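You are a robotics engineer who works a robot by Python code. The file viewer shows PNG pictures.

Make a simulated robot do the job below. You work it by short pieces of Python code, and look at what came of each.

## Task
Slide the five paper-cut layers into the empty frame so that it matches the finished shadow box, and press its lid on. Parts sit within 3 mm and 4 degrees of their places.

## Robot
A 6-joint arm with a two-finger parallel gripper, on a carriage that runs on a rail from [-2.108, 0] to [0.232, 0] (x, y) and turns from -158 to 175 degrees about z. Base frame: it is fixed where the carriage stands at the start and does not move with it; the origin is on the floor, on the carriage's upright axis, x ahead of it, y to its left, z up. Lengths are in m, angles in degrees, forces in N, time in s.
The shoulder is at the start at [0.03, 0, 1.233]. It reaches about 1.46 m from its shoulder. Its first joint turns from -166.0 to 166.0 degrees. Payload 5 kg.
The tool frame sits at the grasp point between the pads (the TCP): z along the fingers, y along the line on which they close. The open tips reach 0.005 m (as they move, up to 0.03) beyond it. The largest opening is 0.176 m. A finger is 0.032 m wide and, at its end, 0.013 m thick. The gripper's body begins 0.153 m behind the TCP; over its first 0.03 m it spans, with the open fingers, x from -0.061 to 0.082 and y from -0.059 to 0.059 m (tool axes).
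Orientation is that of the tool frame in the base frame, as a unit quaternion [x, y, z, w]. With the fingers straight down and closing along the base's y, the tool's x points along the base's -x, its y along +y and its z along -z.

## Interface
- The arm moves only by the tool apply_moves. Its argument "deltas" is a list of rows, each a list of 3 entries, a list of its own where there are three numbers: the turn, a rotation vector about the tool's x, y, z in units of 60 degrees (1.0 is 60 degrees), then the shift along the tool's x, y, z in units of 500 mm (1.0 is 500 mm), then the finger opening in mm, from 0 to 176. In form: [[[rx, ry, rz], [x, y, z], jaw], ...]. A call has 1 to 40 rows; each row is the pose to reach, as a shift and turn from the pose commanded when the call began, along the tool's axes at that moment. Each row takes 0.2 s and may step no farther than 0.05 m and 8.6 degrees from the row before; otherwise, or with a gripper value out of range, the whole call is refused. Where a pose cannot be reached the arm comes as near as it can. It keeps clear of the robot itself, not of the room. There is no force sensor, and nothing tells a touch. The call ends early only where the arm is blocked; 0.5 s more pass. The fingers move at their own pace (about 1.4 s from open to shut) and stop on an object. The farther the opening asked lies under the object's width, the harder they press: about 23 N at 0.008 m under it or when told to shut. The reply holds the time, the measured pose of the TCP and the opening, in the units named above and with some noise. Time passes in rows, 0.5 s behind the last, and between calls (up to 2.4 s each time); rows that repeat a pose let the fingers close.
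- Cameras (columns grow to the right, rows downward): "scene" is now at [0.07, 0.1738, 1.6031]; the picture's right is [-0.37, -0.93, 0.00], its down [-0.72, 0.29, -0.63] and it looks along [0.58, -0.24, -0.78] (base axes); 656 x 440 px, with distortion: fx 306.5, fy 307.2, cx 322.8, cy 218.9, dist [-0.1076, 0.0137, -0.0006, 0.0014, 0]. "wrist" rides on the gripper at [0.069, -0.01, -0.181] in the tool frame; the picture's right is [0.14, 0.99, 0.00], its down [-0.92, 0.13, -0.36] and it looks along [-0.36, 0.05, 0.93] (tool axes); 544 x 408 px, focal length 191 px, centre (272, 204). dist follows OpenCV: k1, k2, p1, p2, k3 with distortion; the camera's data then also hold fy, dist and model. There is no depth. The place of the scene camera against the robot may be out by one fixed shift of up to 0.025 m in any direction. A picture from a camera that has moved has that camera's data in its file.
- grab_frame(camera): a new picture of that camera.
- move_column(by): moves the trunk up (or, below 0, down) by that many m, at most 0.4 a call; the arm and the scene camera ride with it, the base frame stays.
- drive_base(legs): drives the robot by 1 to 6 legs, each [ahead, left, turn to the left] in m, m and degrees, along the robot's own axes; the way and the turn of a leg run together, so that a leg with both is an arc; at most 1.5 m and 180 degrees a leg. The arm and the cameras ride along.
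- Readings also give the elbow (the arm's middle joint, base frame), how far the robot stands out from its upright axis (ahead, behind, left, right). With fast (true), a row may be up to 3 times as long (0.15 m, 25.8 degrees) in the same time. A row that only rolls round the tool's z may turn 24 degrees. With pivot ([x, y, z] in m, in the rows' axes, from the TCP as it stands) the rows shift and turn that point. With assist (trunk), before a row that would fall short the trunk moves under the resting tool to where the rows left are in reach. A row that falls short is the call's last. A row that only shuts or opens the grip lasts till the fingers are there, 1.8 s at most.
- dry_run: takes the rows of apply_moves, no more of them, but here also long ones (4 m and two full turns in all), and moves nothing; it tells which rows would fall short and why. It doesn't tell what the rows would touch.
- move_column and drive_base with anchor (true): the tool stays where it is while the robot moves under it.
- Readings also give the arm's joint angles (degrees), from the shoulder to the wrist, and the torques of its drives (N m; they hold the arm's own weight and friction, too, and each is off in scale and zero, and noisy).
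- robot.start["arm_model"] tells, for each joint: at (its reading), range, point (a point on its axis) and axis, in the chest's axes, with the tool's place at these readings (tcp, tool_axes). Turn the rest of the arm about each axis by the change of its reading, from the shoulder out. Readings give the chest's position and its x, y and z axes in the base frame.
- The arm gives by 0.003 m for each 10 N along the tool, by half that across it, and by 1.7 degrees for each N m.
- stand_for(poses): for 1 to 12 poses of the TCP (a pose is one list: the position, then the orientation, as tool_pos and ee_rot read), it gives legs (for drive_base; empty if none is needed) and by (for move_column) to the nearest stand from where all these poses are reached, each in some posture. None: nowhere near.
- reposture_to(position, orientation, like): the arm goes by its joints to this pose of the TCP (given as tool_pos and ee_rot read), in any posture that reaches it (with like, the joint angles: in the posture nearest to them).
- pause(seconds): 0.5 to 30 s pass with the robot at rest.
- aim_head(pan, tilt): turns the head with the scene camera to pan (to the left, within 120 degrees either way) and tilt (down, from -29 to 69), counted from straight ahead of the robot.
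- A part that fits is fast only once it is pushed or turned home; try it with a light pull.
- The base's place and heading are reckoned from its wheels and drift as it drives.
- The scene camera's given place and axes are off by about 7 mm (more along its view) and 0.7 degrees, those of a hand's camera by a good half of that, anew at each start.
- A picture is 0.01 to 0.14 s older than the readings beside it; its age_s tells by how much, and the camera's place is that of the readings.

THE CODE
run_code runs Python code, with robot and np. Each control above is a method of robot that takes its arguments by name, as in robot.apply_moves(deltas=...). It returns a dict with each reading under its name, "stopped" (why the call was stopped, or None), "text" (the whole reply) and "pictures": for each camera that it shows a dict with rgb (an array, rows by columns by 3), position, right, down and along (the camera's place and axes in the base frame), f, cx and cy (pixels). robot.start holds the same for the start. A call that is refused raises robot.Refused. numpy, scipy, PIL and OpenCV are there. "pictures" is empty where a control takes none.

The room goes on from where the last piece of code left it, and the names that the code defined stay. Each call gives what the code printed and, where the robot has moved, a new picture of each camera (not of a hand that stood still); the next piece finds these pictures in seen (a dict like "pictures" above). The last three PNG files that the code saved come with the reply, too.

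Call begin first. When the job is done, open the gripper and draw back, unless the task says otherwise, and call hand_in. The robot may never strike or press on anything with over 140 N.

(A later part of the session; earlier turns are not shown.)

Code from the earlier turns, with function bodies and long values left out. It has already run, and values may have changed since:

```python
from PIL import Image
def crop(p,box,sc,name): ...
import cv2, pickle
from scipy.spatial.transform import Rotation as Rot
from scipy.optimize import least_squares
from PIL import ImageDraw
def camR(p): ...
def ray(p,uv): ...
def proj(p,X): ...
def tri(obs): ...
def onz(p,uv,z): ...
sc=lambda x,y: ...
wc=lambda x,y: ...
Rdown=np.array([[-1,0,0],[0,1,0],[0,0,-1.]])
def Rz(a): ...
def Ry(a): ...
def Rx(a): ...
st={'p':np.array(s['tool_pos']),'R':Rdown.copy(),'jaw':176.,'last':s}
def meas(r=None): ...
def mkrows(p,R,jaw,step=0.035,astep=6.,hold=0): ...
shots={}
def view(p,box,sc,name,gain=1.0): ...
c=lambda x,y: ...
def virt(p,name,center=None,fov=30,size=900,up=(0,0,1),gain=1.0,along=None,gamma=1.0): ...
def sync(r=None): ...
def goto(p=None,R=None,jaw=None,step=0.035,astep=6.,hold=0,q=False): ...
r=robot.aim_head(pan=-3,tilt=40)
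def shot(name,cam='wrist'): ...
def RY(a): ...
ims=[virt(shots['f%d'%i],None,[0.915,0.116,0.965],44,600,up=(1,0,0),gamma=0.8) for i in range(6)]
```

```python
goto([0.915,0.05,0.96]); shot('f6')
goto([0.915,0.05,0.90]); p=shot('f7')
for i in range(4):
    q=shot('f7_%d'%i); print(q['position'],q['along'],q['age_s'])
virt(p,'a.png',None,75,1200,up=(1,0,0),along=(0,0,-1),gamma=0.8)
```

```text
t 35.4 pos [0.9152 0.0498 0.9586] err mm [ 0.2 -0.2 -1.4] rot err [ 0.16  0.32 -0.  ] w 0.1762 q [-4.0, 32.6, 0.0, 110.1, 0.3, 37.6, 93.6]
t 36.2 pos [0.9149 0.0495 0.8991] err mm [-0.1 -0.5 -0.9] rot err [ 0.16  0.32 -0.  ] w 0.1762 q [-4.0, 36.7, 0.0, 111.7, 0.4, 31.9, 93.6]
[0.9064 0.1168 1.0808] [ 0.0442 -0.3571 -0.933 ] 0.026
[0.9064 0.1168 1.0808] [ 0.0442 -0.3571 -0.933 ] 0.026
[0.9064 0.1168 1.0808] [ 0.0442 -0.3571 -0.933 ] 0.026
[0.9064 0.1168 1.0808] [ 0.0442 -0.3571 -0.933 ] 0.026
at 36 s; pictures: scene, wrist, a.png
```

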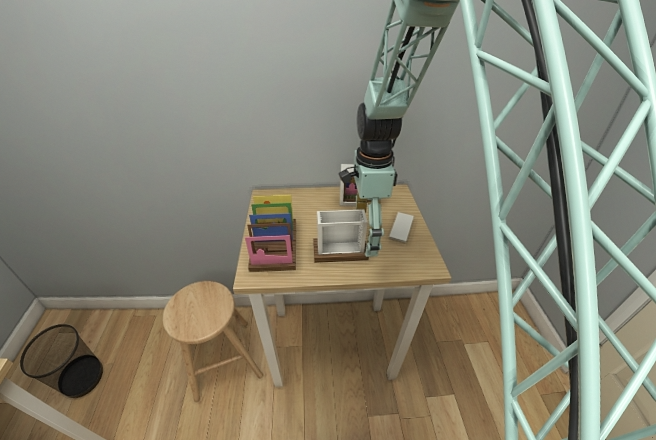

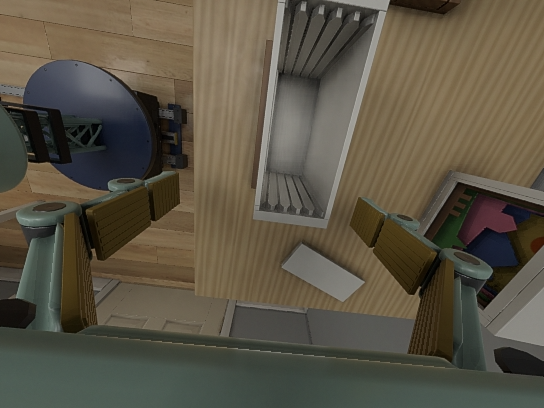

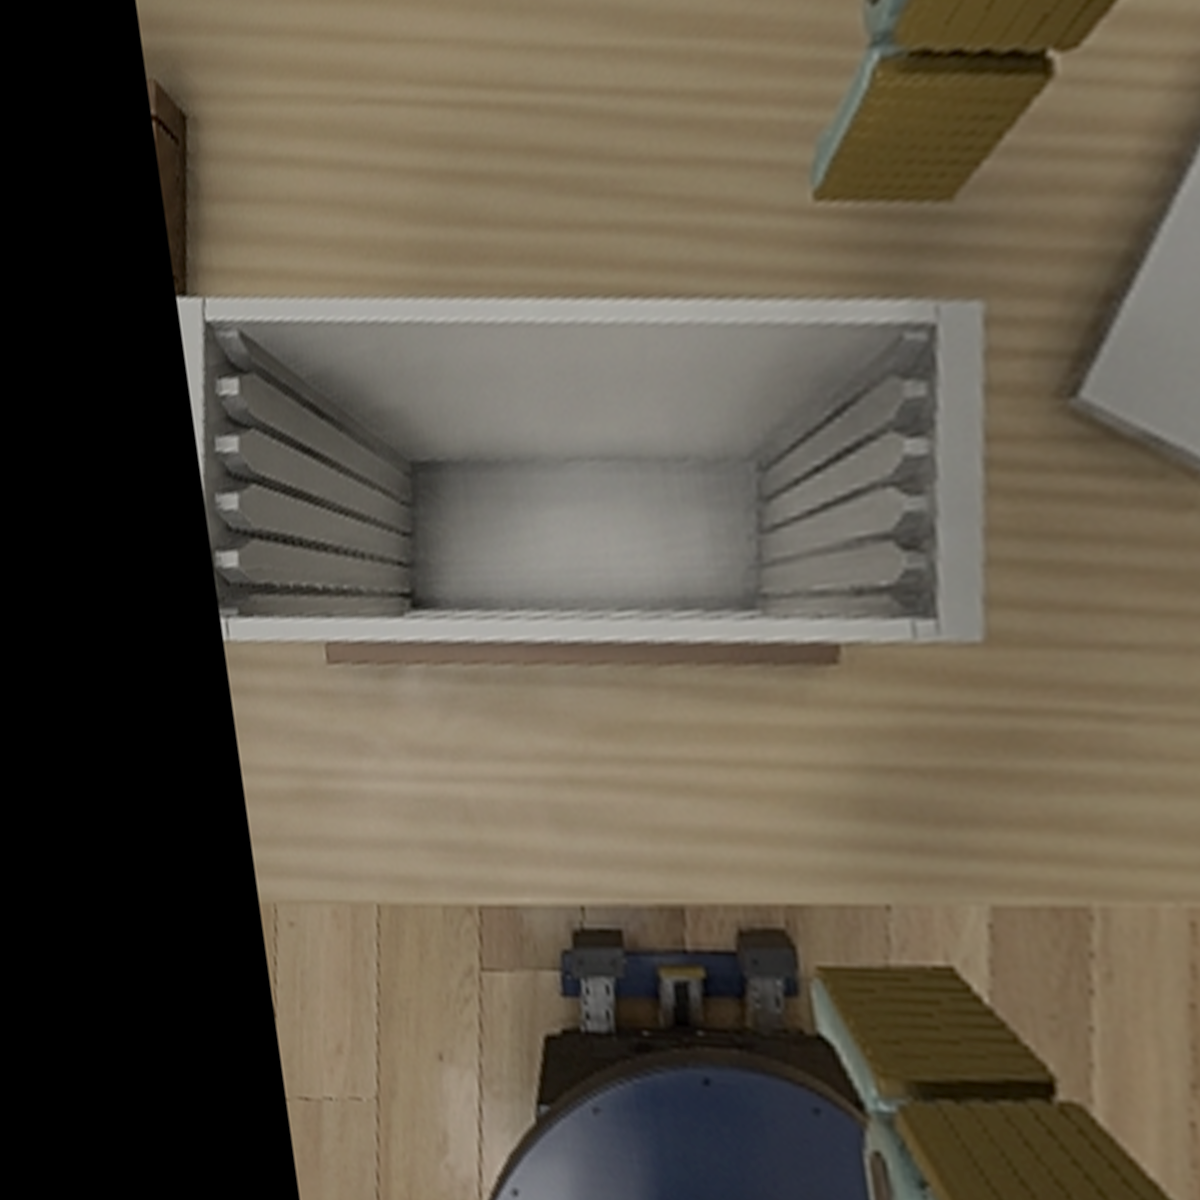

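```python
goto([0.925,0.08,0.90]); shot('f8')
goto([0.925,0.116,0.93]); shot('f9')
goto([0.915,0.116,1.02]);
goto([0.93,0.10,1.01],RY(-150)); shot('f10')
goto([0.92,0.116,1.01],RY(-45)); shot('f11')
goto([0.92,0.116,1.01],RY(45)); shot('f12')
goto([0.915,0.13,1.01],RY(90)); shot('f13')
goto([0.915,0.15,0.91]); shot('f14')
goto([0.905,0.116,0.93]); shot('f15')
goto([0.915,0.116,1.02]);
goto([0.90,0.116,1.01],RY(160)); shot('f16')
goto([0.915,0.116,1.03],RY(90)); shot('f17')
```

```text
t 36.8 pos [0.9243 0.0791 0.8989] err mm [-0.7 -0.9 -1.1] rot err [-0.24  0.24 -0.  ] w 0.1762 q [-6.5, 37.3, 0.0, 110.1, -0.3, 32.9, 96.6]
t 37.6 pos [0.9254 0.1142 0.9284] err mm [ 0.4 -1.8 -1.6] rot err [0.   0.   0.08] w 0.1762 q [-9.3, 35.5, 0.0, 108.8, -0.2, 35.7, 99.3]
t 38.6 pos [0.9148 0.1151 1.0197] err mm [-0.2 -0.9 -0.3] rot err [ 0.16  0.   -0.  ] w 0.1762 q [-9.2, 29.1, 0.0, 107.0, 0.3, 43.7, 98.9]
t 41.3 pos [0.9308 0.0991 1.0085] err mm [ 0.8 -0.9 -1.5] rot err [ 0.16  0.28 -0.2 ] w 0.1762 q [-7.9, 30.7, 0.0, 105.4, 0.2, 44.0, 157.8]
t 45.3 pos [0.9216 0.1149 1.0103] err mm [ 1.6 -1.1  0.3] rot err [-0.21  0.09 -0.03] w 0.1762 q [-9.4, 30.2, 0.0, 106.6, -0.3, 43.3, 54.6]
t 48.9 pos [0.9217 0.1148 1.0105] err mm [ 1.7 -1.2  0.5] rot err [-0.06 -0.15 -0.08] w 0.1762 q [-9.3, 30.1, 0.0, 106.7, 0.0, 43.1, -35.8]
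t 50.9 pos [0.9154 0.1281 1.0099] err mm [ 0.4 -1.9 -0.1] rot err [-0.16 -0.16 -0.16] w 0.1762 q [-10.5, 29.9, 0.0, 107.1, -0.1, 42.9, -79.4]
t 52.1 pos [0.9154 0.1485 0.9095] err mm [ 0.4 -1.5 -0.5] rot err [-0.16  0.16  0.  ] w 0.1762 q [-12.1, 36.7, 0.0, 109.7, -0.3, 33.7, -77.8]
t 53.0 pos [0.9062 0.1162 0.9304] err mm [1.2 0.2 0.4] rot err [ 0.24 -0.08 -0.16] w 0.1762 q [-9.4, 34.2, 0.0, 111.7, 0.3, 33.9, -80.9]
t 54.0 pos [0.9153 0.1151 1.0196] err mm [ 0.3 -0.9 -0.4] rot err [-0.16  0.   -0.16] w 0.1753 q [-9.4, 29.2, 0.0, 106.9, -0.1, 43.8, -80.5]
t 56.7 pos [0.8993 0.1156 1.0092] err mm [-0.7 -0.4 -0.8] rot err [-0.07  0.25  0.3 ] w 0.1757 q [-9.6, 28.9, 0.0, 109.2, -0.1, 42.1, -150.6]
t 59.6 pos [0.9155 0.1135 1.0295] err mm [ 0.5 -2.5 -0.5] rot err [ 0.08  0.08 -0.32] w 0.1757 q [-9.2, 28.7, 0.0, 106.3, 0.2, 45.1, -80.7]
at 60 s; pictures: scene, wrist
```

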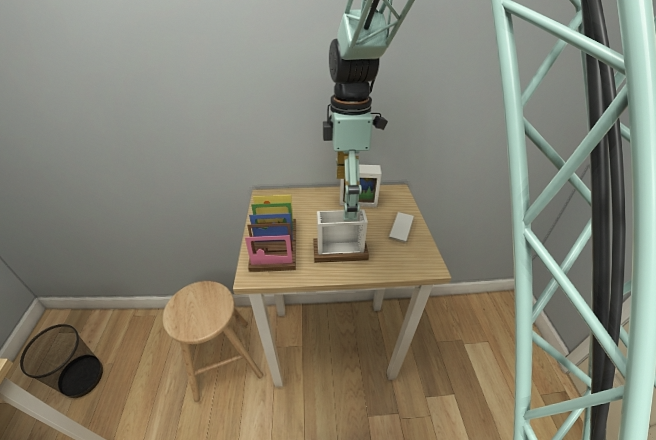

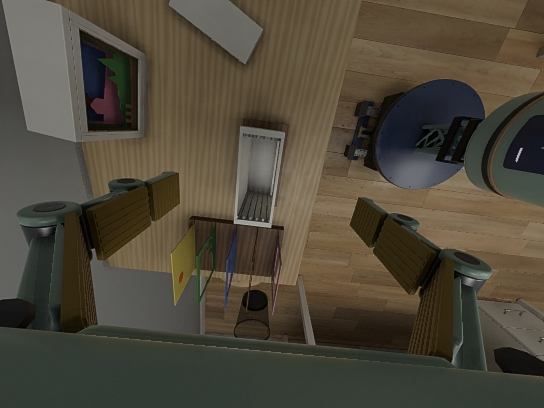

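```python
from scipy.ndimage import map_coordinates, gaussian_filter1d
def ortho(p,O,ex,ey,w,h,res,gamma=1.0,gain=1.0):
    # image right = ex, image down = ey, centred on O
    u,v=np.meshgrid((np.arange(int(w/res))+.5)*res-w/2,(np.arange(int(h/res))+.5)*res-h/2)
    X=np.array(O)+u[...,None]*np.array(ex,float)+v[...,None]*np.array(ey,float)
    uv=proj(p,X.reshape(-1,3)).reshape(u.shape+(2,)).astype(np.float32)
    im=cv2.remap(p['rgb'],uv[...,0],uv[...,1],cv2.INTER_CUBIC)
    return np.clip(255*(im/255.*gain)**gamma,0,255).astype(np.uint8)
def tile(ims,n,name):
    while len(ims)%n: ims=ims+[np.zeros_like(ims[0])]
    Image.fromarray(np.vstack([np.hstack(ims[i:i+n]) for i in range(0,len(ims),n)])).save(name)
names=['f%d'%i for i in range(18)]
ims=[]
for n in names:
    im=ortho(shots[n],[0.917,0.116,0.955],(0,-1,0),(-1,0,0),0.18,0.09,0.0004,0.8).copy()
    for y in(-0.068,0.068): im[:,int((y+.09)/.0004)]=(255,0,0)
    for x in(-0.028,0.028): im[int((x+.045)/.0004),:]=(255,0,0)
    ims.append(im)
tile(ims,3,'a.png')
```

```text
at 60 s; pictures: a.png
```

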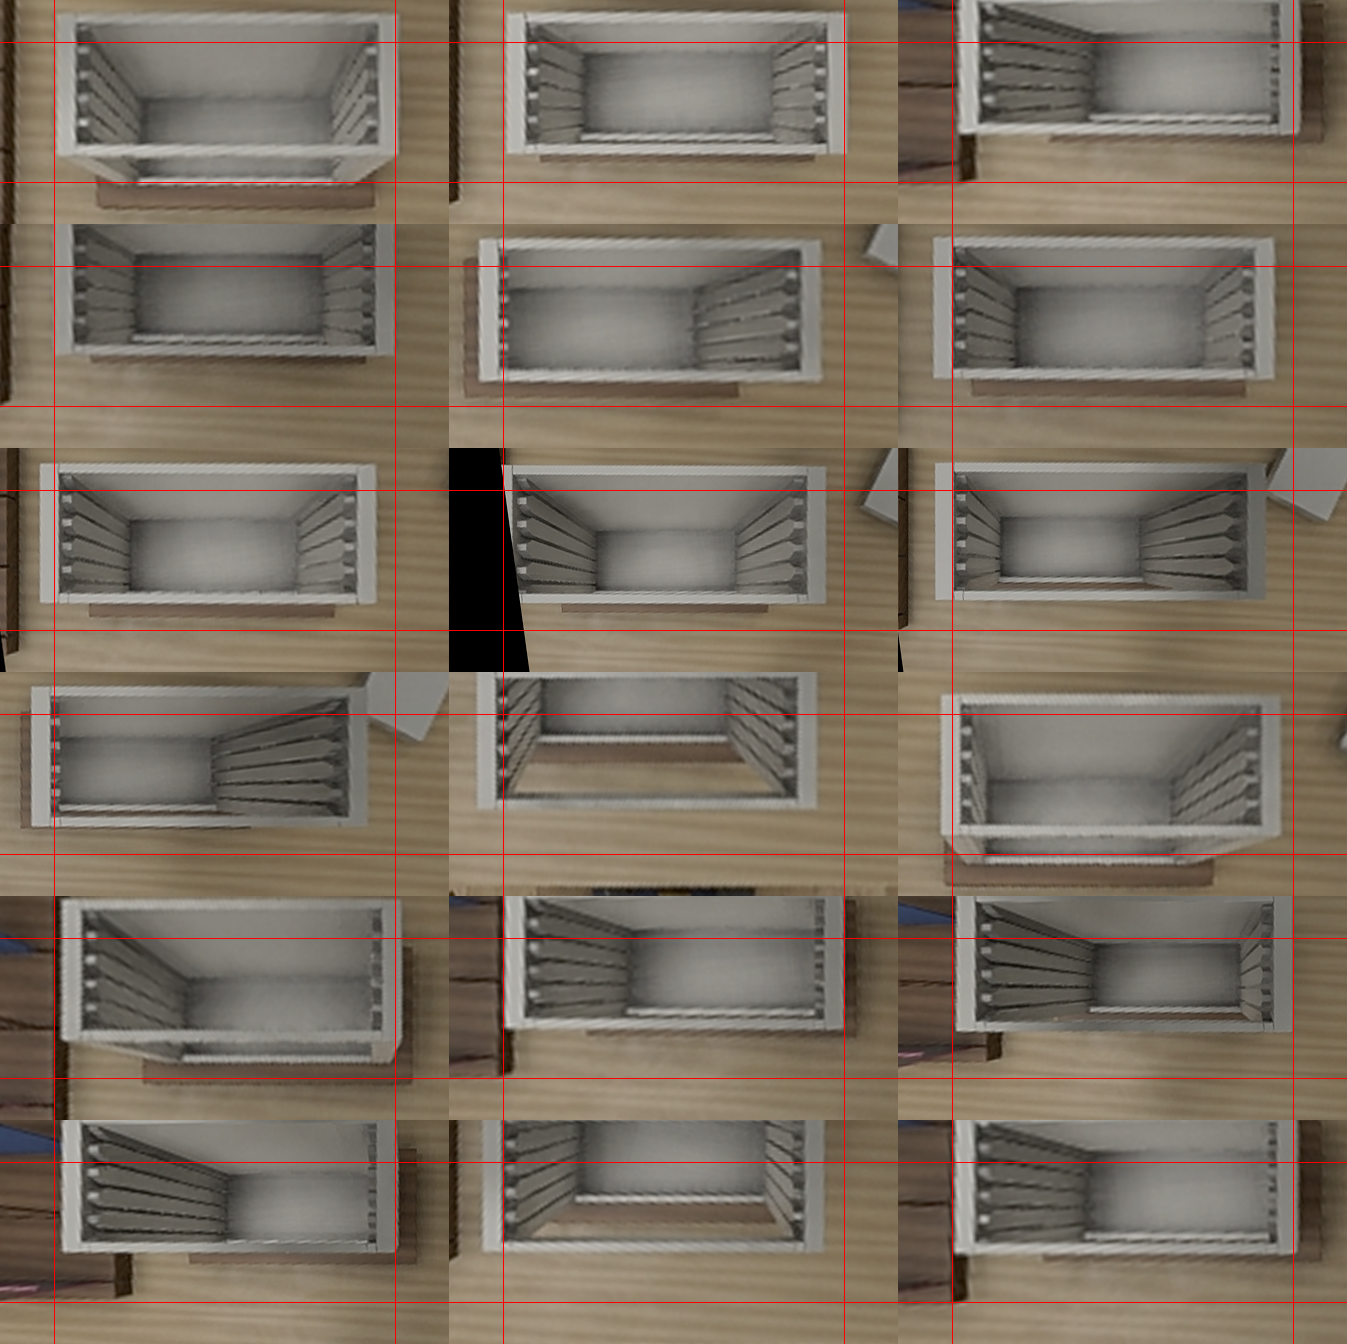

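```python
init={'f0':(59,398,155),'f1':(58,398,154),'f2':(62,402,134),'f3':(56,395,131),'f4':(30,372,157),'f5':(36,376,156),'f6':(40,376,155),'f7':(45,377,155),'f8':(37,368,151),'f9':(31,367,155),'f10':(29,368,136),'f11':(44,382,164),'f12':(62,401,144),'f13':(55,395,133),'f14':(59,394,135),'f15':(62,398,132),'f16':(34,375,131),'f17':(57,401,134)}
def corr(p,d,e=None):
    # d: mount correction in camera axes (t m, r rad); e: per-view world correction
    q=dict(p); R=camR(p); u,_,vt=np.linalg.svd(R); R=u@vt
    pos=np.array(p['position'])+R@d[:3]; R=R@Rot.from_rotvec(d[3:6]).as_matrix()
    if e is not None:
        pos=pos+e[:3]; R=Rot.from_rotvec(e[3:]).as_matrix()@R
    q['position']=pos; q['right'],q['down'],q['along']=R.T; return q
def rectpts(F):
    x,y,z,a,Wd,D=F[:6]; R=Rz(np.degrees(a))
    return np.array([x,y,z])+np.array([[-D/2,Wd/2,0],[-D/2,-Wd/2,0],[D/2,-Wd/2,0],[D/2,Wd/2,0]])@R.T
obs={}
for n,(L,Rr,B) in init.items():
    T=B-(Rr-L)*0.414
    f=lambda u,v:[0.917+.045-v*.0004,0.116+.09-u*.0004,0.955]
    obs[n]=proj(shots[n],np.array([f(L,B),f(Rr,B),f(Rr,T),f(L,T)]))
def res0(v):
    return np.concatenate([(proj(corr(shots[n],v[:6]),rectpts(v[6:]))-obs[n]).ravel() for n in names])
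o=least_squares(res0,np.r_[np.zeros(6),0.93,0.12,0.955,0,0.134,0.056],x_scale=0.001)
print(o.x[:3]*1000,np.degrees(o.x[3:6]),o.x[6:],np.std(o.fun))
def edgepts(p,A,B,n=24,rng=3.0,t0=0.06,t1=0.94,ch=(0,0,1),sign=0,inside=None):
    # subpixel edge points near segment AB (3D); sign>0: brighter on the side of 'inside'
    img=p['rgb'].astype(float)@np.array(ch,float)
    ts=np.linspace(t0,t1,n); uv=proj(p,A+ts[:,None]*(B-A)); d=uv[-1]-uv[0]; d/=np.linalg.norm(d); nn=np.array([-d[1],d[0]])
    if inside is not None and (proj(p,inside)[0]-uv[n//2])@nn<0: nn=-nn
    ss=np.arange(-rng-1,rng+1.01,0.1); out=[]
    for c in uv:
        if not(5<c[0]<img.shape[1]-6 and 5<c[1]<img.shape[0]-6): continue
        pr=0
        for k in(-1,0,1):
            q=c+k*d+ss[:,None]*nn; pr=pr+map_coordinates(img,[q[:,1],q[:,0]],order=1)/3
        g=gaussian_filter1d(pr,5,order=1)*10; g=g*sign if sign else abs(g)
        i=np.argmax(g[10:-10])+10
        if 11<i<len(ss)-12 and g[i]>4: out.append(c+ss[i]*nn)
    return np.array(out).reshape(-1,2)
def linedist(p,A,B,pts):
    a,b=proj(p,np.array([A,B])); d=(b-a)/np.linalg.norm(b-a); return (pts-a)@np.array([-d[1],d[0]])
HE=o.x[:6].copy(); FR=o.x[6:].copy()
E={}
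for n in names:
    q=corr(shots[n],HE); C=rectpts(FR)
    E[n]=[edgepts(q,C[i],C[(i+1)%4],rng=2.5,sign=1,inside=C.mean(0),ch=(-0.3,0,1.3)) for i in range(4)]
def res1(v,sp=0.0005,sr=0.0015):
    C=rectpts(v[6:12]); out=[]
    for k,n in enumerate(names):
        e=v[12+6*k:18+6*k]; q=corr(shots[n],v[:6],e)
        for i in range(4):
            if len(E[n][i]): out.append(linedist(q,C[i],C[(i+1)%4],E[n][i])/0.4)
        out.append(np.r_[e[:3]/sp,e[3:]/sr])
    return np.concatenate(out)
o=least_squares(res1,np.r_[HE,FR,np.zeros(6*len(names))],x_scale=0.001,loss='soft_l1')
print(o.x[:3]*1000,np.degrees(o.x[3:6]),o.x[6:12],np.std(o.fun))
e=o.x[12:].reshape(-1,6); print(np.c_[e[:,:3]*1000,np.degrees(e[:,3:])].round(2))
cov=np.linalg.inv(o.jac.T@o.jac); print(np.sqrt(np.diag(cov))[:12]*1000)
```

```text
[  2.037   11.19   -22.1652] [-0.2637  0.5306 -0.1015] [0.933  0.1202 0.9708 0.0048 0.1417 0.0587] 0.6655935822062359
[ 3.5203  6.6702 -6.0559] [ 0.0249  0.1319 -0.1266] [0.9329 0.1202 0.9556 0.0021 0.1405 0.0583] 0.5434093815307873
[[-0.29  0.12 -0.09  0.03  0.04 -0.05]
 [ 0.28  0.48  0.25  0.06 -0.04 -0.03]
 [ 0.31  1.32 -0.16  0.04 -0.04 -0.  ]
 [-0.61  0.19  0.17  0.03  0.06  0.03]
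 [ 0.14 -0.36 -0.58 -0.03 -0.01  0.01]
 [-0.27 -0.2   0.16 -0.03  0.04  0.03]
 [-0.08  0.35  0.77  0.03  0.01  0.01]
 [ 0.03  1.53 -0.12  0.02 -0.01  0.07]
 [-0.67  0.08  0.18 -0.    0.02  0.01]
 [-0.15 -0.06 -0.55 -0.01  0.02  0.04]
 [-0.01 -0.3   0.56 -0.04  0.03 -0.04]
 [ 0.35 -0.13  0.43 -0.04 -0.05  0.01]
 [ 0.03 -0.37 -0.03 -0.01  0.01 -0.03]
 [ 0.07 -0.86  0.91 -0.04 -0.01  0.03]
 [ 1.04 -0.25 -1.18 -0.02 -0.05 -0.02]
 [-0.36  0.06  0.18 -0.14 -0.01  0.01]
 [ 0.15 -1.35 -0.64 -0.06 -0.05 -0.07]
 [ 0.17  0.44 -0.98  0.01 -0.02 -0.03]]
[ 0.5464 13.993  36.0769  1.591   2.8545  6.3433  0.227   0.2159 38.4784  6.677   0.4509  0.1934]
at 60 s; pictures: none, as the robot has not moved
```

```python
import time
t0=time.time()
for i in range(6):
    r=robot.pause(seconds=0.5); st['last']=r; q=robot.grab_frame(camera='wrist')['pictures']['wrist']
    tp,tR=meas(); print(tp,r['ee_rot'],r['joint angles'],q['position'],q['along'],tR.T@(q['position']-tp))
print(time.time()-t0)
```

```text
[0.9154 0.1136 1.0295] [-0.707, 0.708, 0.001, -0.001] [-9.2, 28.7, 0.0, 106.3, 0.2, 45.1, -80.9] [0.926  0.0454 1.2118] [-0.0529  0.3614 -0.931 ] [ 0.0682 -0.0102 -0.1823]
[0.9154 0.1136 1.0295] [-0.707, 0.708, 0.001, -0.001] [-9.2, 28.7, 0.0, 106.3, 0.2, 45.1, -80.9] [0.926  0.0454 1.2118] [-0.053   0.3614 -0.931 ] [ 0.0682 -0.0102 -0.1823]
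[0.9154 0.1136 1.0295] [-0.707, 0.708, 0.001, -0.001] [-9.2, 28.7, 0.0, 106.3, 0.2, 45.1, -80.9] [0.926  0.0454 1.2118] [-0.053   0.3614 -0.931 ] [ 0.0682 -0.0102 -0.1823]
[0.9154 0.1136 1.0295] [-0.707, 0.708, 0.001, -0.001] [-9.2, 28.7, 0.0, 106.3, 0.2, 45.1, -80.9] [0.926  0.0454 1.2118] [-0.0529  0.3614 -0.931 ] [ 0.0682 -0.0102 -0.1823]
[0.9154 0.1136 1.0295] [-0.707, 0.708, 0.001, -0.001] [-9.2, 28.7, 0.0, 106.3, 0.2, 45.1, -80.9] [0.926  0.0454 1.2118] [-0.053   0.3614 -0.931 ] [ 0.0682 -0.0102 -0.1823]
[0.9154 0.1136 1.0295] [-0.707, 0.708, 0.001, -0.001] [-9.2, 28.7, 0.0, 106.3, 0.2, 45.1, -80.9] [0.926  0.0454 1.2118] [-0.053   0.3614 -0.931 ] [ 0.0682 -0.0102 -0.1823]
3.6179776191711426
at 63 s; pictures: scene, wrist
```

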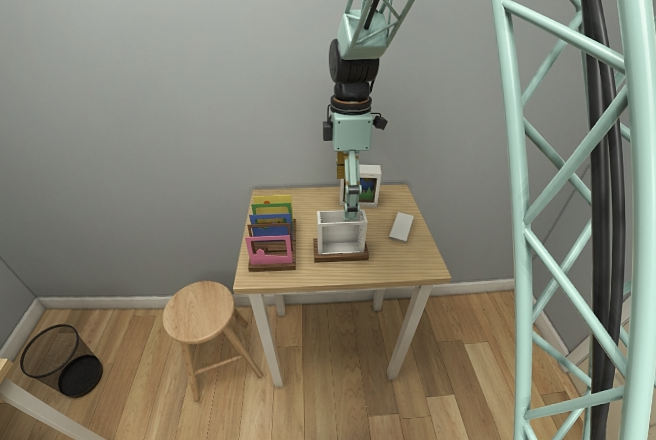

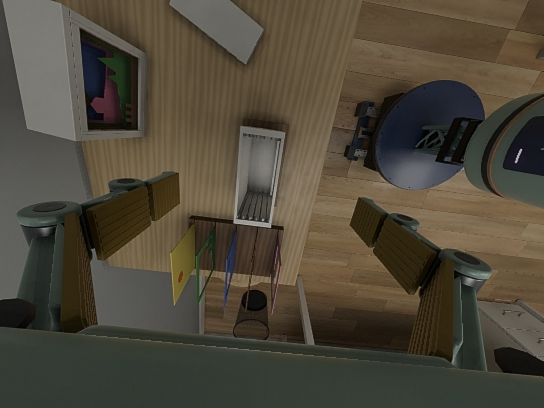

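```python
c0=np.array([0.93,0.12,1.04])
goto(c0,Rx(25)@RY(90)); shot('f18')
goto(c0+[0,-0.02,0],Rx(-35)@RY(90)); shot('f19')
goto(c0,Ry(30)@RY(90)); shot('f20')
goto(c0,Ry(-18)@RY(90)); shot('f21')
goto(c0,RY(0))
goto(c0,Ry(35)@RY(0)); shot('f22')
goto(c0,Rx(30)@RY(0)); shot('f23')
goto(c0,Rx(-30)@RY(0)); shot('f24')
goto(c0,RY(-90))
goto(c0,Rx(35)@RY(-90)); shot('f25')
goto(c0,Rx(-22)@RY(-90)); shot('f26')
goto(c0,Ry(30)@RY(-90)); shot('f27')
goto(c0,RY(-90))
names=['f%d'%i for i in range(28)]
HE=o.x[:6].copy(); FR=o.x[6:12].copy()
def showfit(ns,name='a.png'):
    ims=[]
    for n in ns:
        im=ortho(corr(shots[n],HE),FR[:3],(0,-1,0),(-1,0,0),0.18,0.09,0.0004,0.8).copy()
        for y in(-FR[4]/2,FR[4]/2): im[:,int((y+.09)/.0004)]=(255,0,0)
        for x in(-FR[5]/2,FR[5]/2): im[int((x+.045)/.0004),:]=(255,0,0)
        ims.append(im)
    tile(ims,3,name)
showfit(names[16:])
```

```text
t 64.1 pos [0.929  0.1188 1.0398] err mm [-1.  -1.2 -0.2] rot err [-0.19 -0.07  0.32] w 0.1756 q [1.6, 30.3, 0.0, 106.5, 33.7, 49.4, -115.7]
t 66.7 pos [0.9302 0.0981 1.04  ] err mm [ 0.2 -1.9  0. ] rot err [ 0.36  0.08 -0.02] w 0.176 q [-21.9, 35.6, 0.0, 100.0, -36.0, 64.1, -46.4]
t 68.8 pos [0.9299 0.1188 1.0408] err mm [-0.1 -1.2  0.8] rot err [ 0.08 -0.    0.31] w 0.1755 q [-7.8, 43.5, 0.0, 80.7, 3.8, 85.5, -83.8]
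t 70.9 pos [0.9306 0.1188 1.0384] err mm [ 0.6 -1.2 -1.6] rot err [-0.09  0.02  0.07] w 0.1755 q [-11.0, 23.3, 0.0, 117.8, -9.5, 21.4, -70.8]
t 74.4 pos [0.9308 0.1192 1.0386] err mm [ 0.8 -0.8 -1.4] rot err [-0.11  0.   -0.11] w 0.1761 q [-9.6, 29.2, 0.0, 103.8, -0.3, 47.0, 9.8]
t 76.0 pos [0.9308 0.1189 1.0387] err mm [ 0.8 -1.1 -1.3] rot err [ 0.14 -0.09  0.07] w 0.1761 q [-7.5, 46.2, 0.0, 76.9, 4.2, 91.5, 6.1]
t 78.0 pos [0.9305 0.1188 1.0381] err mm [ 0.5 -1.2 -1.9] rot err [ 0.02 -0.06  0.22] w 0.1761 q [3.7, 31.2, 0.0, 106.9, 39.6, 51.7, -31.8]
t 80.7 pos [0.9304 0.1192 1.0386] err mm [ 0.4 -0.8 -1.4] rot err [ 0.09  0.22 -0.06] w 0.1761 q [-21.6, 34.7, 0.0, 99.4, -31.5, 61.9, 40.6]
t 84.4 pos [0.9303 0.119  1.0385] err mm [ 0.3 -1.  -1.5] rot err [ 0.24  0.08 -0.  ] w 0.1761 q [-9.4, 29.1, 0.0, 103.9, 0.1, 46.9, 99.3]
t 86.0 pos [0.9289 0.118  1.0404] err mm [-1.1 -2.   0.4] rot err [-0.03 -0.26  0.  ] w 0.1761 q [5.6, 32.2, 0.0, 107.4, 44.8, 54.0, 52.6]
t 88.5 pos [0.9294 0.1196 1.0391] err mm [-0.6 -0.4 -0.9] rot err [ 0.06 -0.08  0.02] w 0.1761 q [-18.8, 32.6, 0.0, 100.8, -25.1, 56.7, 124.5]
t 90.4 pos [0.9293 0.1198 1.0396] err mm [-0.7 -0.2 -0.4] rot err [-0.   -0.16 -0.  ] w 0.1761 q [-7.8, 43.4, 0.0, 80.8, 3.7, 85.4, 96.5]
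t 91.9 pos [0.9295 0.1196 1.0388] err mm [-0.5 -0.4 -1.2] rot err [ 0.16  0.16 -0.16] w 0.1757 q [-9.5, 29.2, 0.0, 103.9, 0.0, 47.1, 99.5]
at 92 s; pictures: scene, wrist, a.png
```

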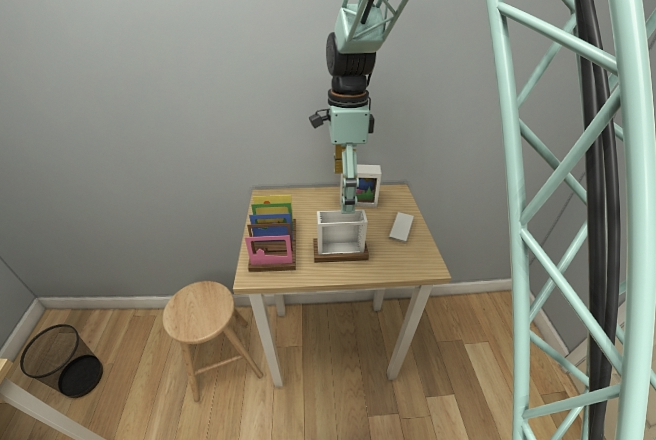

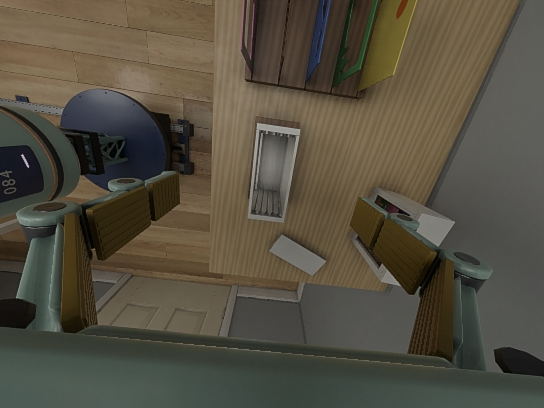

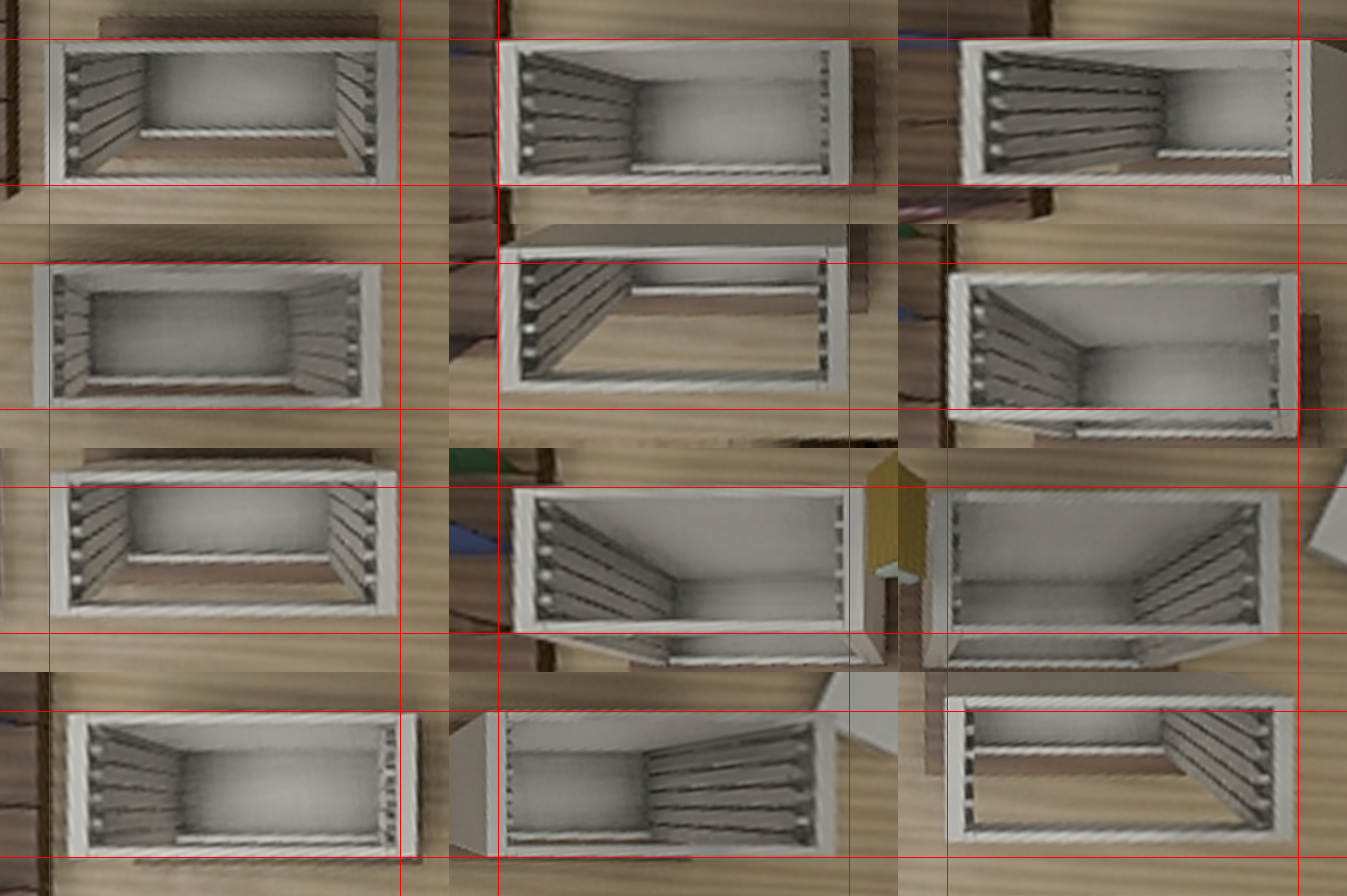

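```python
HE=HE+np.r_[np.array([0,-0.36,0.93])*0.012,0,0,0]; FR[2]-=0.012
def getE(rng):
    for n in names:
        q=corr(shots[n],HE); C=rectpts(FR)
        E[n]=[edgepts(q,C[i],C[(i+1)%4],rng=rng,sign=1,inside=C.mean(0),ch=(-0.3,0,1.3)) for i in range(4)]
from scipy.sparse import lil_matrix
def res1(v,sp=0.0006,sr=0.002):
    C=rectpts(v[6:12]); out=[]
    for k,n in enumerate(names):
        e=v[13+6*k:19+6*k]; q=corr(shots[n],v[:6],e)
        for i in range(4):
            if len(E[n][i]): out.append((linedist(q,C[i],C[(i+1)%4],E[n][i])-v[12])/0.4)
        out.append(np.r_[e[:3]/sp,e[3:]/sr])
    return np.concatenate(out)
for rng in(3,2):
    getE(rng)
    o=least_squares(res1,np.r_[HE,FR,0,np.zeros(6*len(names))],x_scale=np.r_[[0.001]*12,1,[0.001]*(6*len(names))],loss='soft_l1',max_nfev=15)
    HE=o.x[:6].copy(); FR=o.x[6:12].copy()
    print(o.x[:3]*1000,np.degrees(o.x[3:6]),o.x[6:13],np.std(o.fun))
e=o.x[13:].reshape(-1,6); print(np.c_[e[:,:3]*1000,np.degrees(e[:,3:])].round(2))
cov=np.linalg.inv(o.jac.T@o.jac); print(np.sqrt(np.diag(cov))[:12]*1000)
showfit(names[7:28])
```

```text
[3.4603 1.552  5.4427] [-0.1523  0.1324 -0.0283] [0.9328 0.1203 0.9438 0.0006 0.1398 0.0578 0.1476] 0.5656107146788912
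[3.5532 1.8959 5.689 ] [-0.09    0.1156 -0.0727] [0.9328 0.1203 0.944  0.0013 0.1394 0.0576 0.1791] 0.5153094068200519
[[-0.3   0.19 -0.16  0.05  0.06 -0.06]
 [ 0.13  0.48  0.24  0.09 -0.02 -0.03]
 [ 0.25  1.41 -0.26  0.04 -0.04  0.01]
 [-0.53  0.13  0.12  0.04  0.07  0.05]
 [ 0.13 -0.27 -0.72 -0.02 -0.01  0.02]
 [-0.28 -0.    0.09  0.    0.05  0.02]
 [-0.06  0.56  0.82  0.05  0.01  0.03]
 [ 0.15  0.   -0.12 -0.02 -0.01  0.07]
 [-0.62  0.21  0.37 -0.01  0.03  0.02]
 [-0.14 -0.09 -0.61 -0.04  0.02  0.05]
 [ 0.01 -0.17  0.52 -0.03  0.04 -0.04]
 [ 0.29  0.01  0.36 -0.03 -0.06  0.01]
 [ 0.01 -0.26 -0.14 -0.01  0.03 -0.02]
 [ 0.04 -0.66  0.8  -0.05 -0.01  0.06]
 [ 0.82  0.08 -0.99 -0.04 -0.08  0.01]
 [-0.39  0.53  0.25 -0.17 -0.02  0.02]
 [ 0.12 -1.13 -0.75 -0.07 -0.07 -0.1 ]
 [ 0.15  0.59 -1.17  0.   -0.02 -0.04]
 [-0.   -0.05 -0.21 -0.    0.01  0.  ]
 [-0.22 -0.07  0.4  -0.02  0.04 -0.03]
 [ 0.04 -0.58  0.75 -0.03  0.04  0.05]
 [ 0.26  0.17 -0.37  0.   -0.02  0.07]
 [ 0.23 -0.35  0.86 -0.06 -0.02 -0.03]
 [-0.54 -0.09 -0.3  -0.01  0.09 -0.16]
 [ 0.58 -0.1   0.01 -0.06 -0.06 -0.01]
 [ 0.1   0.03  0.   -0.01 -0.02 -0.03]
 [-0.33  0.2   0.04 -0.02  0.04  0.03]
 [ 0.06 -0.51 -0.14 -0.05 -0.01  0.02]]
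[0.4201 0.4668 0.7849 1.56   1.8625 3.6445 0.1767 0.1823 0.6049 3.7554 0.6316 0.3791]
at 92 s; pictures: a.png
```

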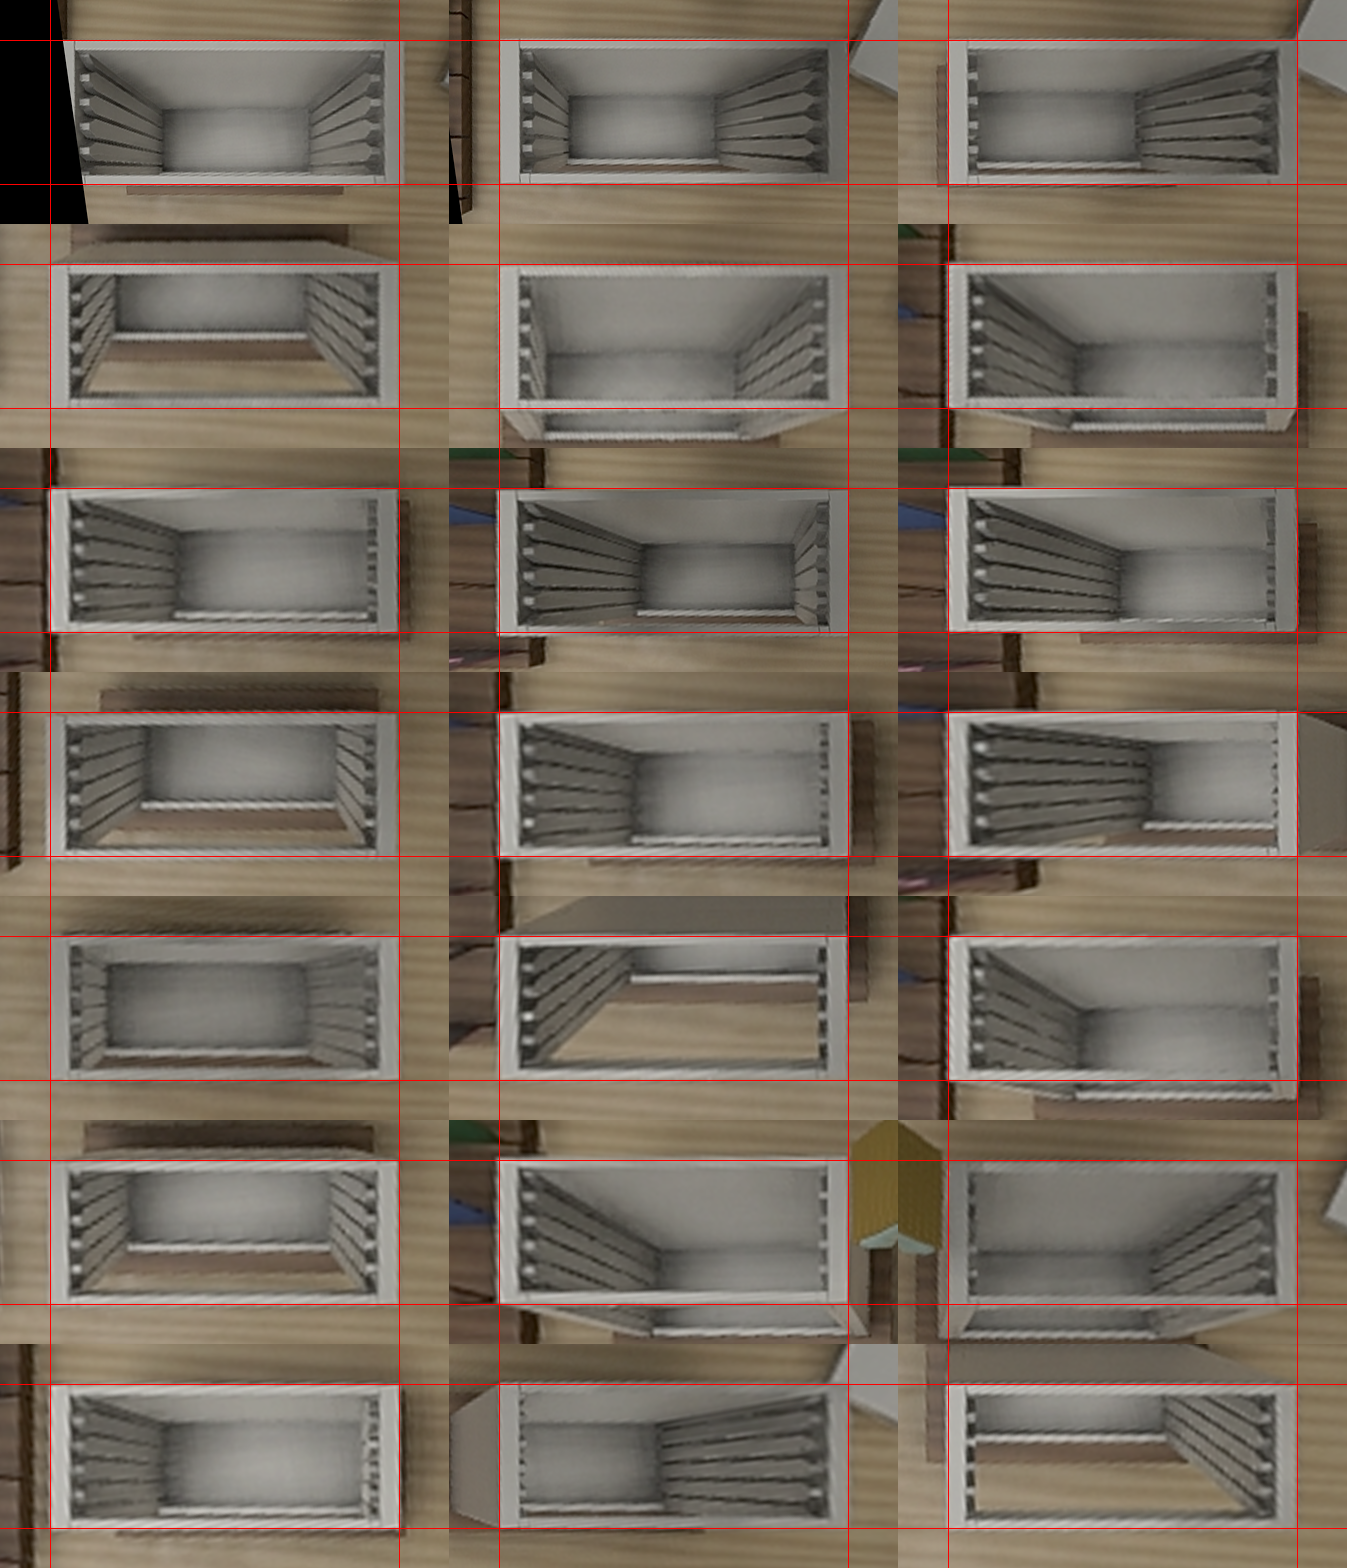

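```python
EV={n:e[k] for k,n in enumerate(names)}
def cs(n): return corr(shots[n],HE,EV.get(n))
def grid(im,w,h,res,step=0.005,lab=True):
    I=Image.fromarray(im); d=ImageDraw.Draw(I)
    for k in range(-int(w/2/step),int(w/2/step)+1):
        x=(k*step+w/2)/res; d.line([x,0,x,8],fill=(255,0,0)); d.line([x,I.height-8,x,I.height],fill=(255,0,0))
        if k%2==0: d.text((x+2,8),'%g'%round(k*step*1000,1),fill=(255,0,0))
    for k in range(-int(h/2/step),int(h/2/step)+1):
        y=(k*step+h/2)/res; d.line([0,y,8,y],fill=(255,0,0)); d.line([I.width-8,y,I.width,y],fill=(255,0,0))
        if k%2==0: d.text((10,y-5),'%g'%round(k*step*1000,1),fill=(255,0,0))
    return np.array(I)
ims=[grid(ortho(cs(n),FR[:3],(0,-1,0),(-1,0,0),0.15,0.07,0.0001,0.8),0.15,0.07,0.0001) for n in('f8','f14')]
tile(ims,1,'a.png')
# side walls rectified
ims=[grid(ortho(cs(n),FR[:3]+[0,sg*0.058,-0.06],(sg,0,0),(0,0,-1),0.07,0.15,0.00015,0.8),0.07,0.15,0.00015) for n,sg in(('f15',1),('f18',1),('f9',-1),('f26',-1))]
tile(ims,4,'b.png')
```

```text
at 92 s; pictures: a.png, b.png
```

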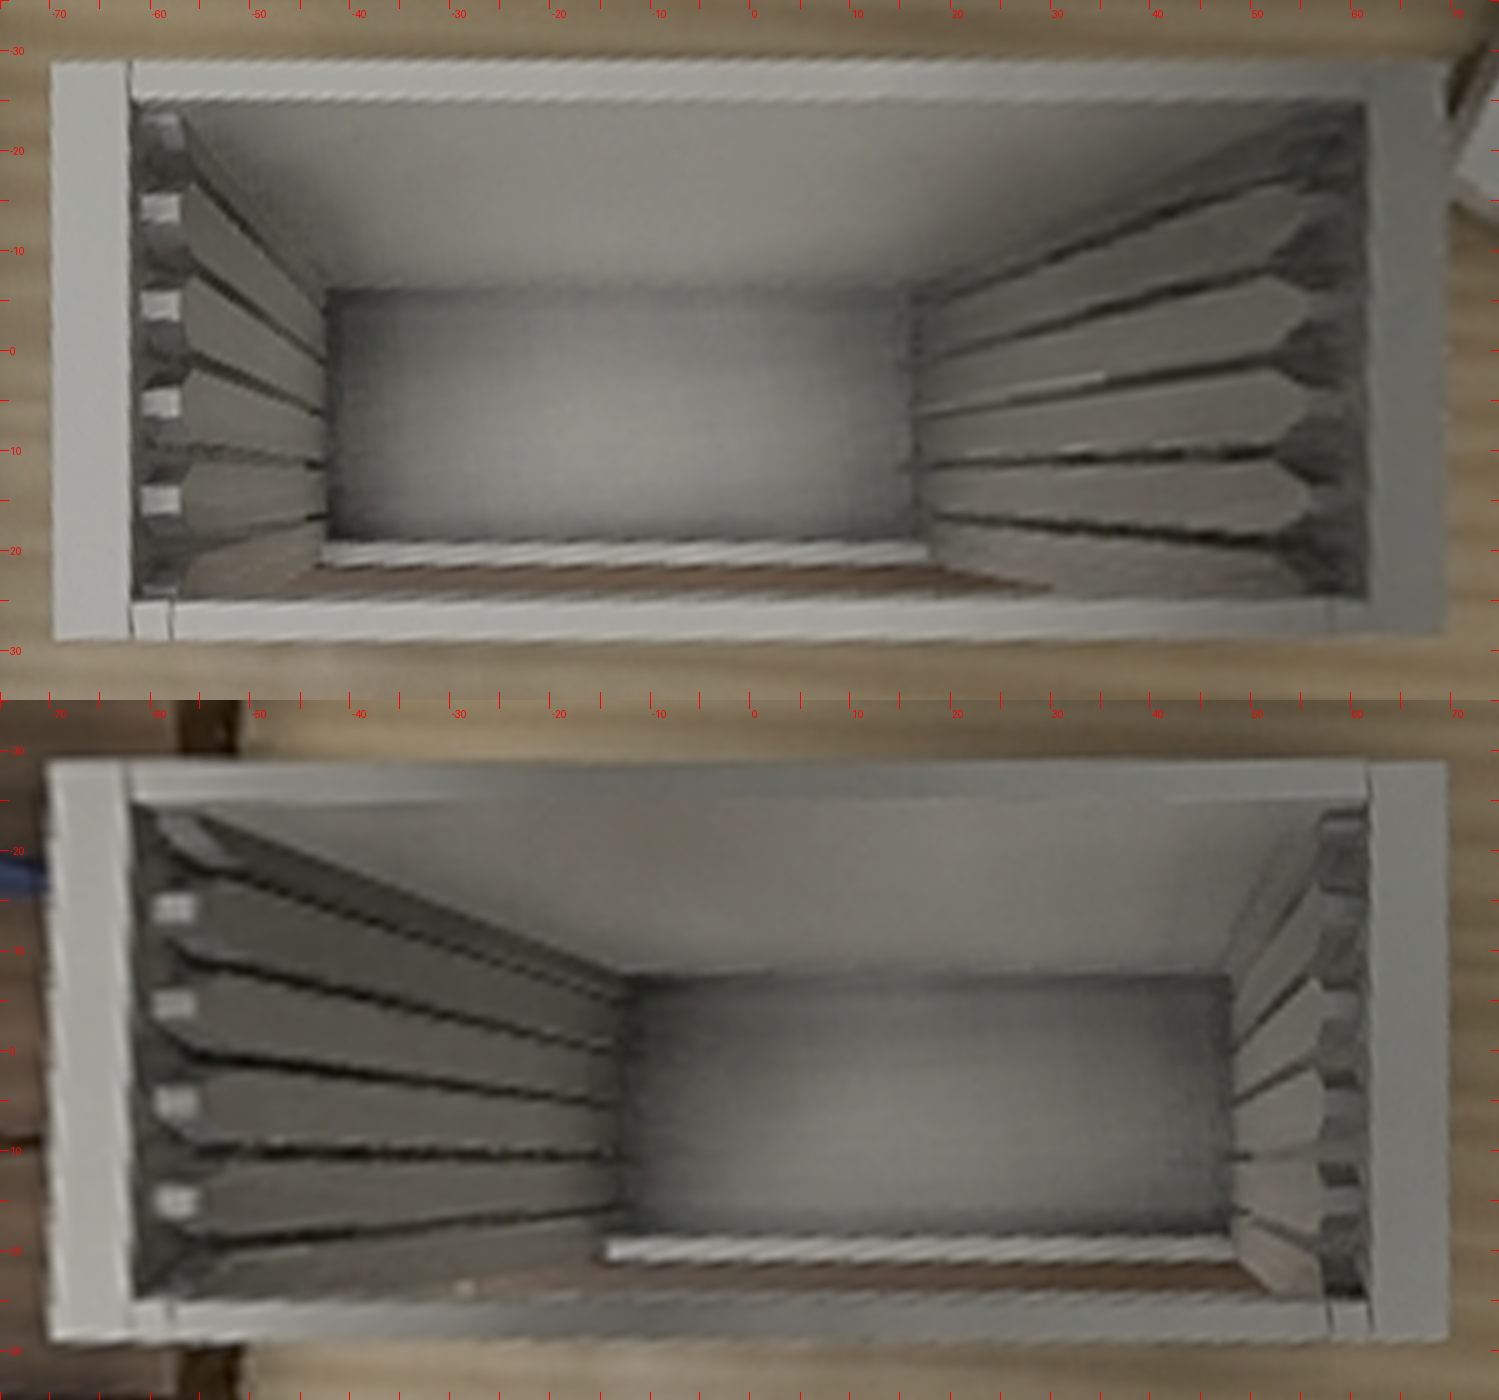

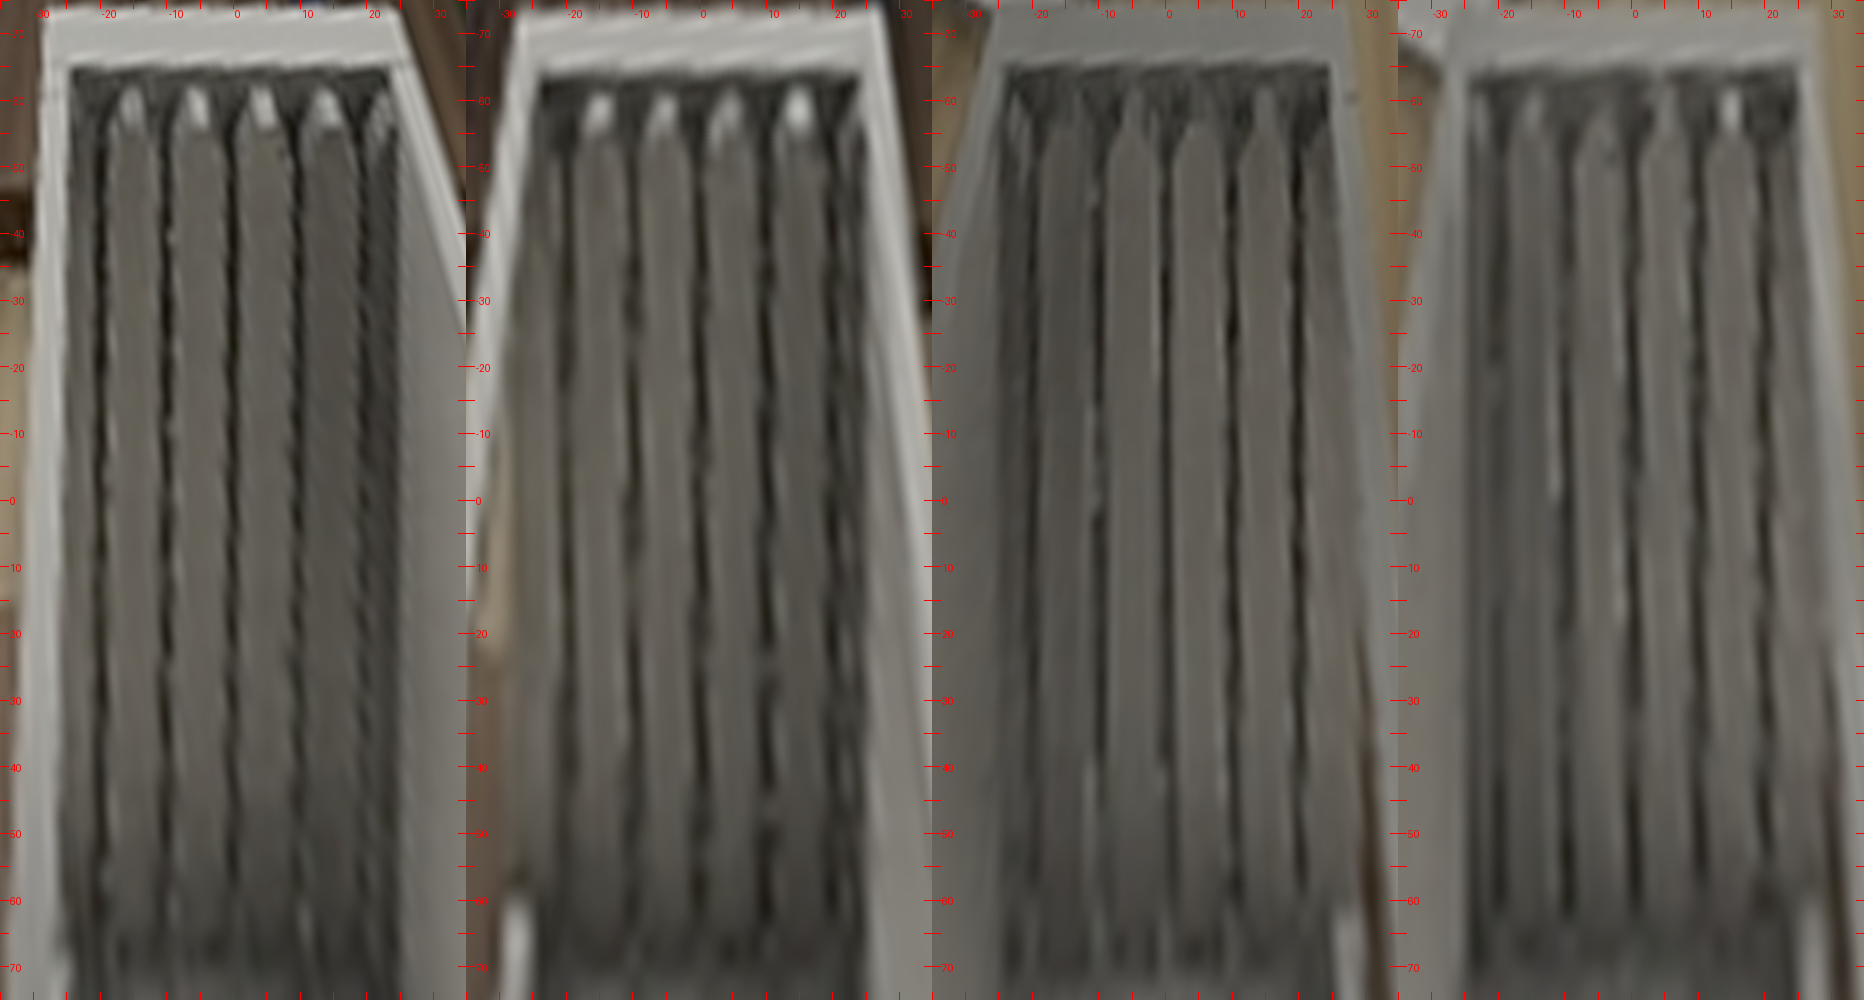

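```python
goto([0.97,0.26,1.01],RY(-90)); shot('r0')
goto([0.93,0.33,1.01],RY(-90)); shot('r1')
goto([1.04,0.30,1.01],RY(-90)); shot('r2')
goto([1.04,0.33,1.01],RY(0)); shot('r3')
goto([0.92,0.33,1.01],RY(0)); shot('r4')
goto([0.82,0.33,1.01],RY(0)); shot('r5')
goto([0.97,0.33,1.01],RY(90)); shot('r6')
goto([0.90,0.38,1.01],RY(90)); shot('r7')
goto([1.05,0.38,1.01],RY(90)); shot('r8')
ims=[virt(cs('r%d'%i),None,[0.97,0.325,0.90],66,600,up=(1,0,0),gamma=0.8) for i in range(9)]
tile(ims,3,'a.png')
```

```text
t 93.3 pos [0.9705 0.2584 1.0111] err mm [ 0.5 -1.6  1.1] rot err [-0.57  0.41 -0.  ] w 0.1762 q [-19.0, 36.2, 0.0, 94.0, -0.5, 50.4, 109.3]
t 94.3 pos [0.931  0.3285 1.0095] err mm [ 1.  -1.5 -0.5] rot err [-0.49 -0.16 -0.16] w 0.1762 q [-24.7, 35.1, 0.0, 96.3, -0.5, 48.7, 115.1]
t 95.5 pos [1.0402 0.2974 1.0101] err mm [ 0.2 -2.6  0.1] rot err [ 0.08  0.89 -0.08] w 0.1762 q [-19.7, 42.3, 0.0, 81.3, 0.4, 57.1, 109.5]
t 99.0 pos [1.0399 0.3292 1.0099] err mm [-0.1 -0.8 -0.1] rot err [-0.11  0.    0.23] w 0.1762 q [-21.7, 42.9, 0.0, 80.1, -0.1, 57.2, 21.4]
t 100.2 pos [0.92   0.3288 1.0101] err mm [ 0.  -1.2  0.1] rot err [ 0.   -0.57  0.11] w 0.1762 q [-25.0, 34.2, 0.0, 98.2, -0.3, 47.2, 25.1]
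t 101.3 pos [0.819  0.3293 1.0105] err mm [-1.  -0.7  0.5] rot err [ 0.   -0.69  0.11] w 0.1762 q [-28.6, 28.1, 0.0, 110.6, -0.4, 40.8, 28.8]
t 104.9 pos [0.97   0.328  1.0089] err mm [ 0.  -2.  -1.1] rot err [-0.08  0.24  0.  ] w 0.1762 q [-23.4, 37.8, 0.0, 90.7, 0.0, 51.7, -66.7]
t 105.9 pos [0.8992 0.3794 1.0098] err mm [-0.8 -0.6 -0.2] rot err [-0.32 -0.16 -0.08] w 0.1762 q [-29.0, 34.7, 0.0, 97.2, -0.6, 48.1, -60.7]
t 107.3 pos [1.0494 0.3793 1.0104] err mm [-0.6 -0.7  0.4] rot err [-0.08  0.89  0.08] w 0.1762 q [-24.3, 45.7, 0.0, 74.0, 0.3, 61.1, -65.9]
at 107 s; pictures: scene, wrist, a.png
```

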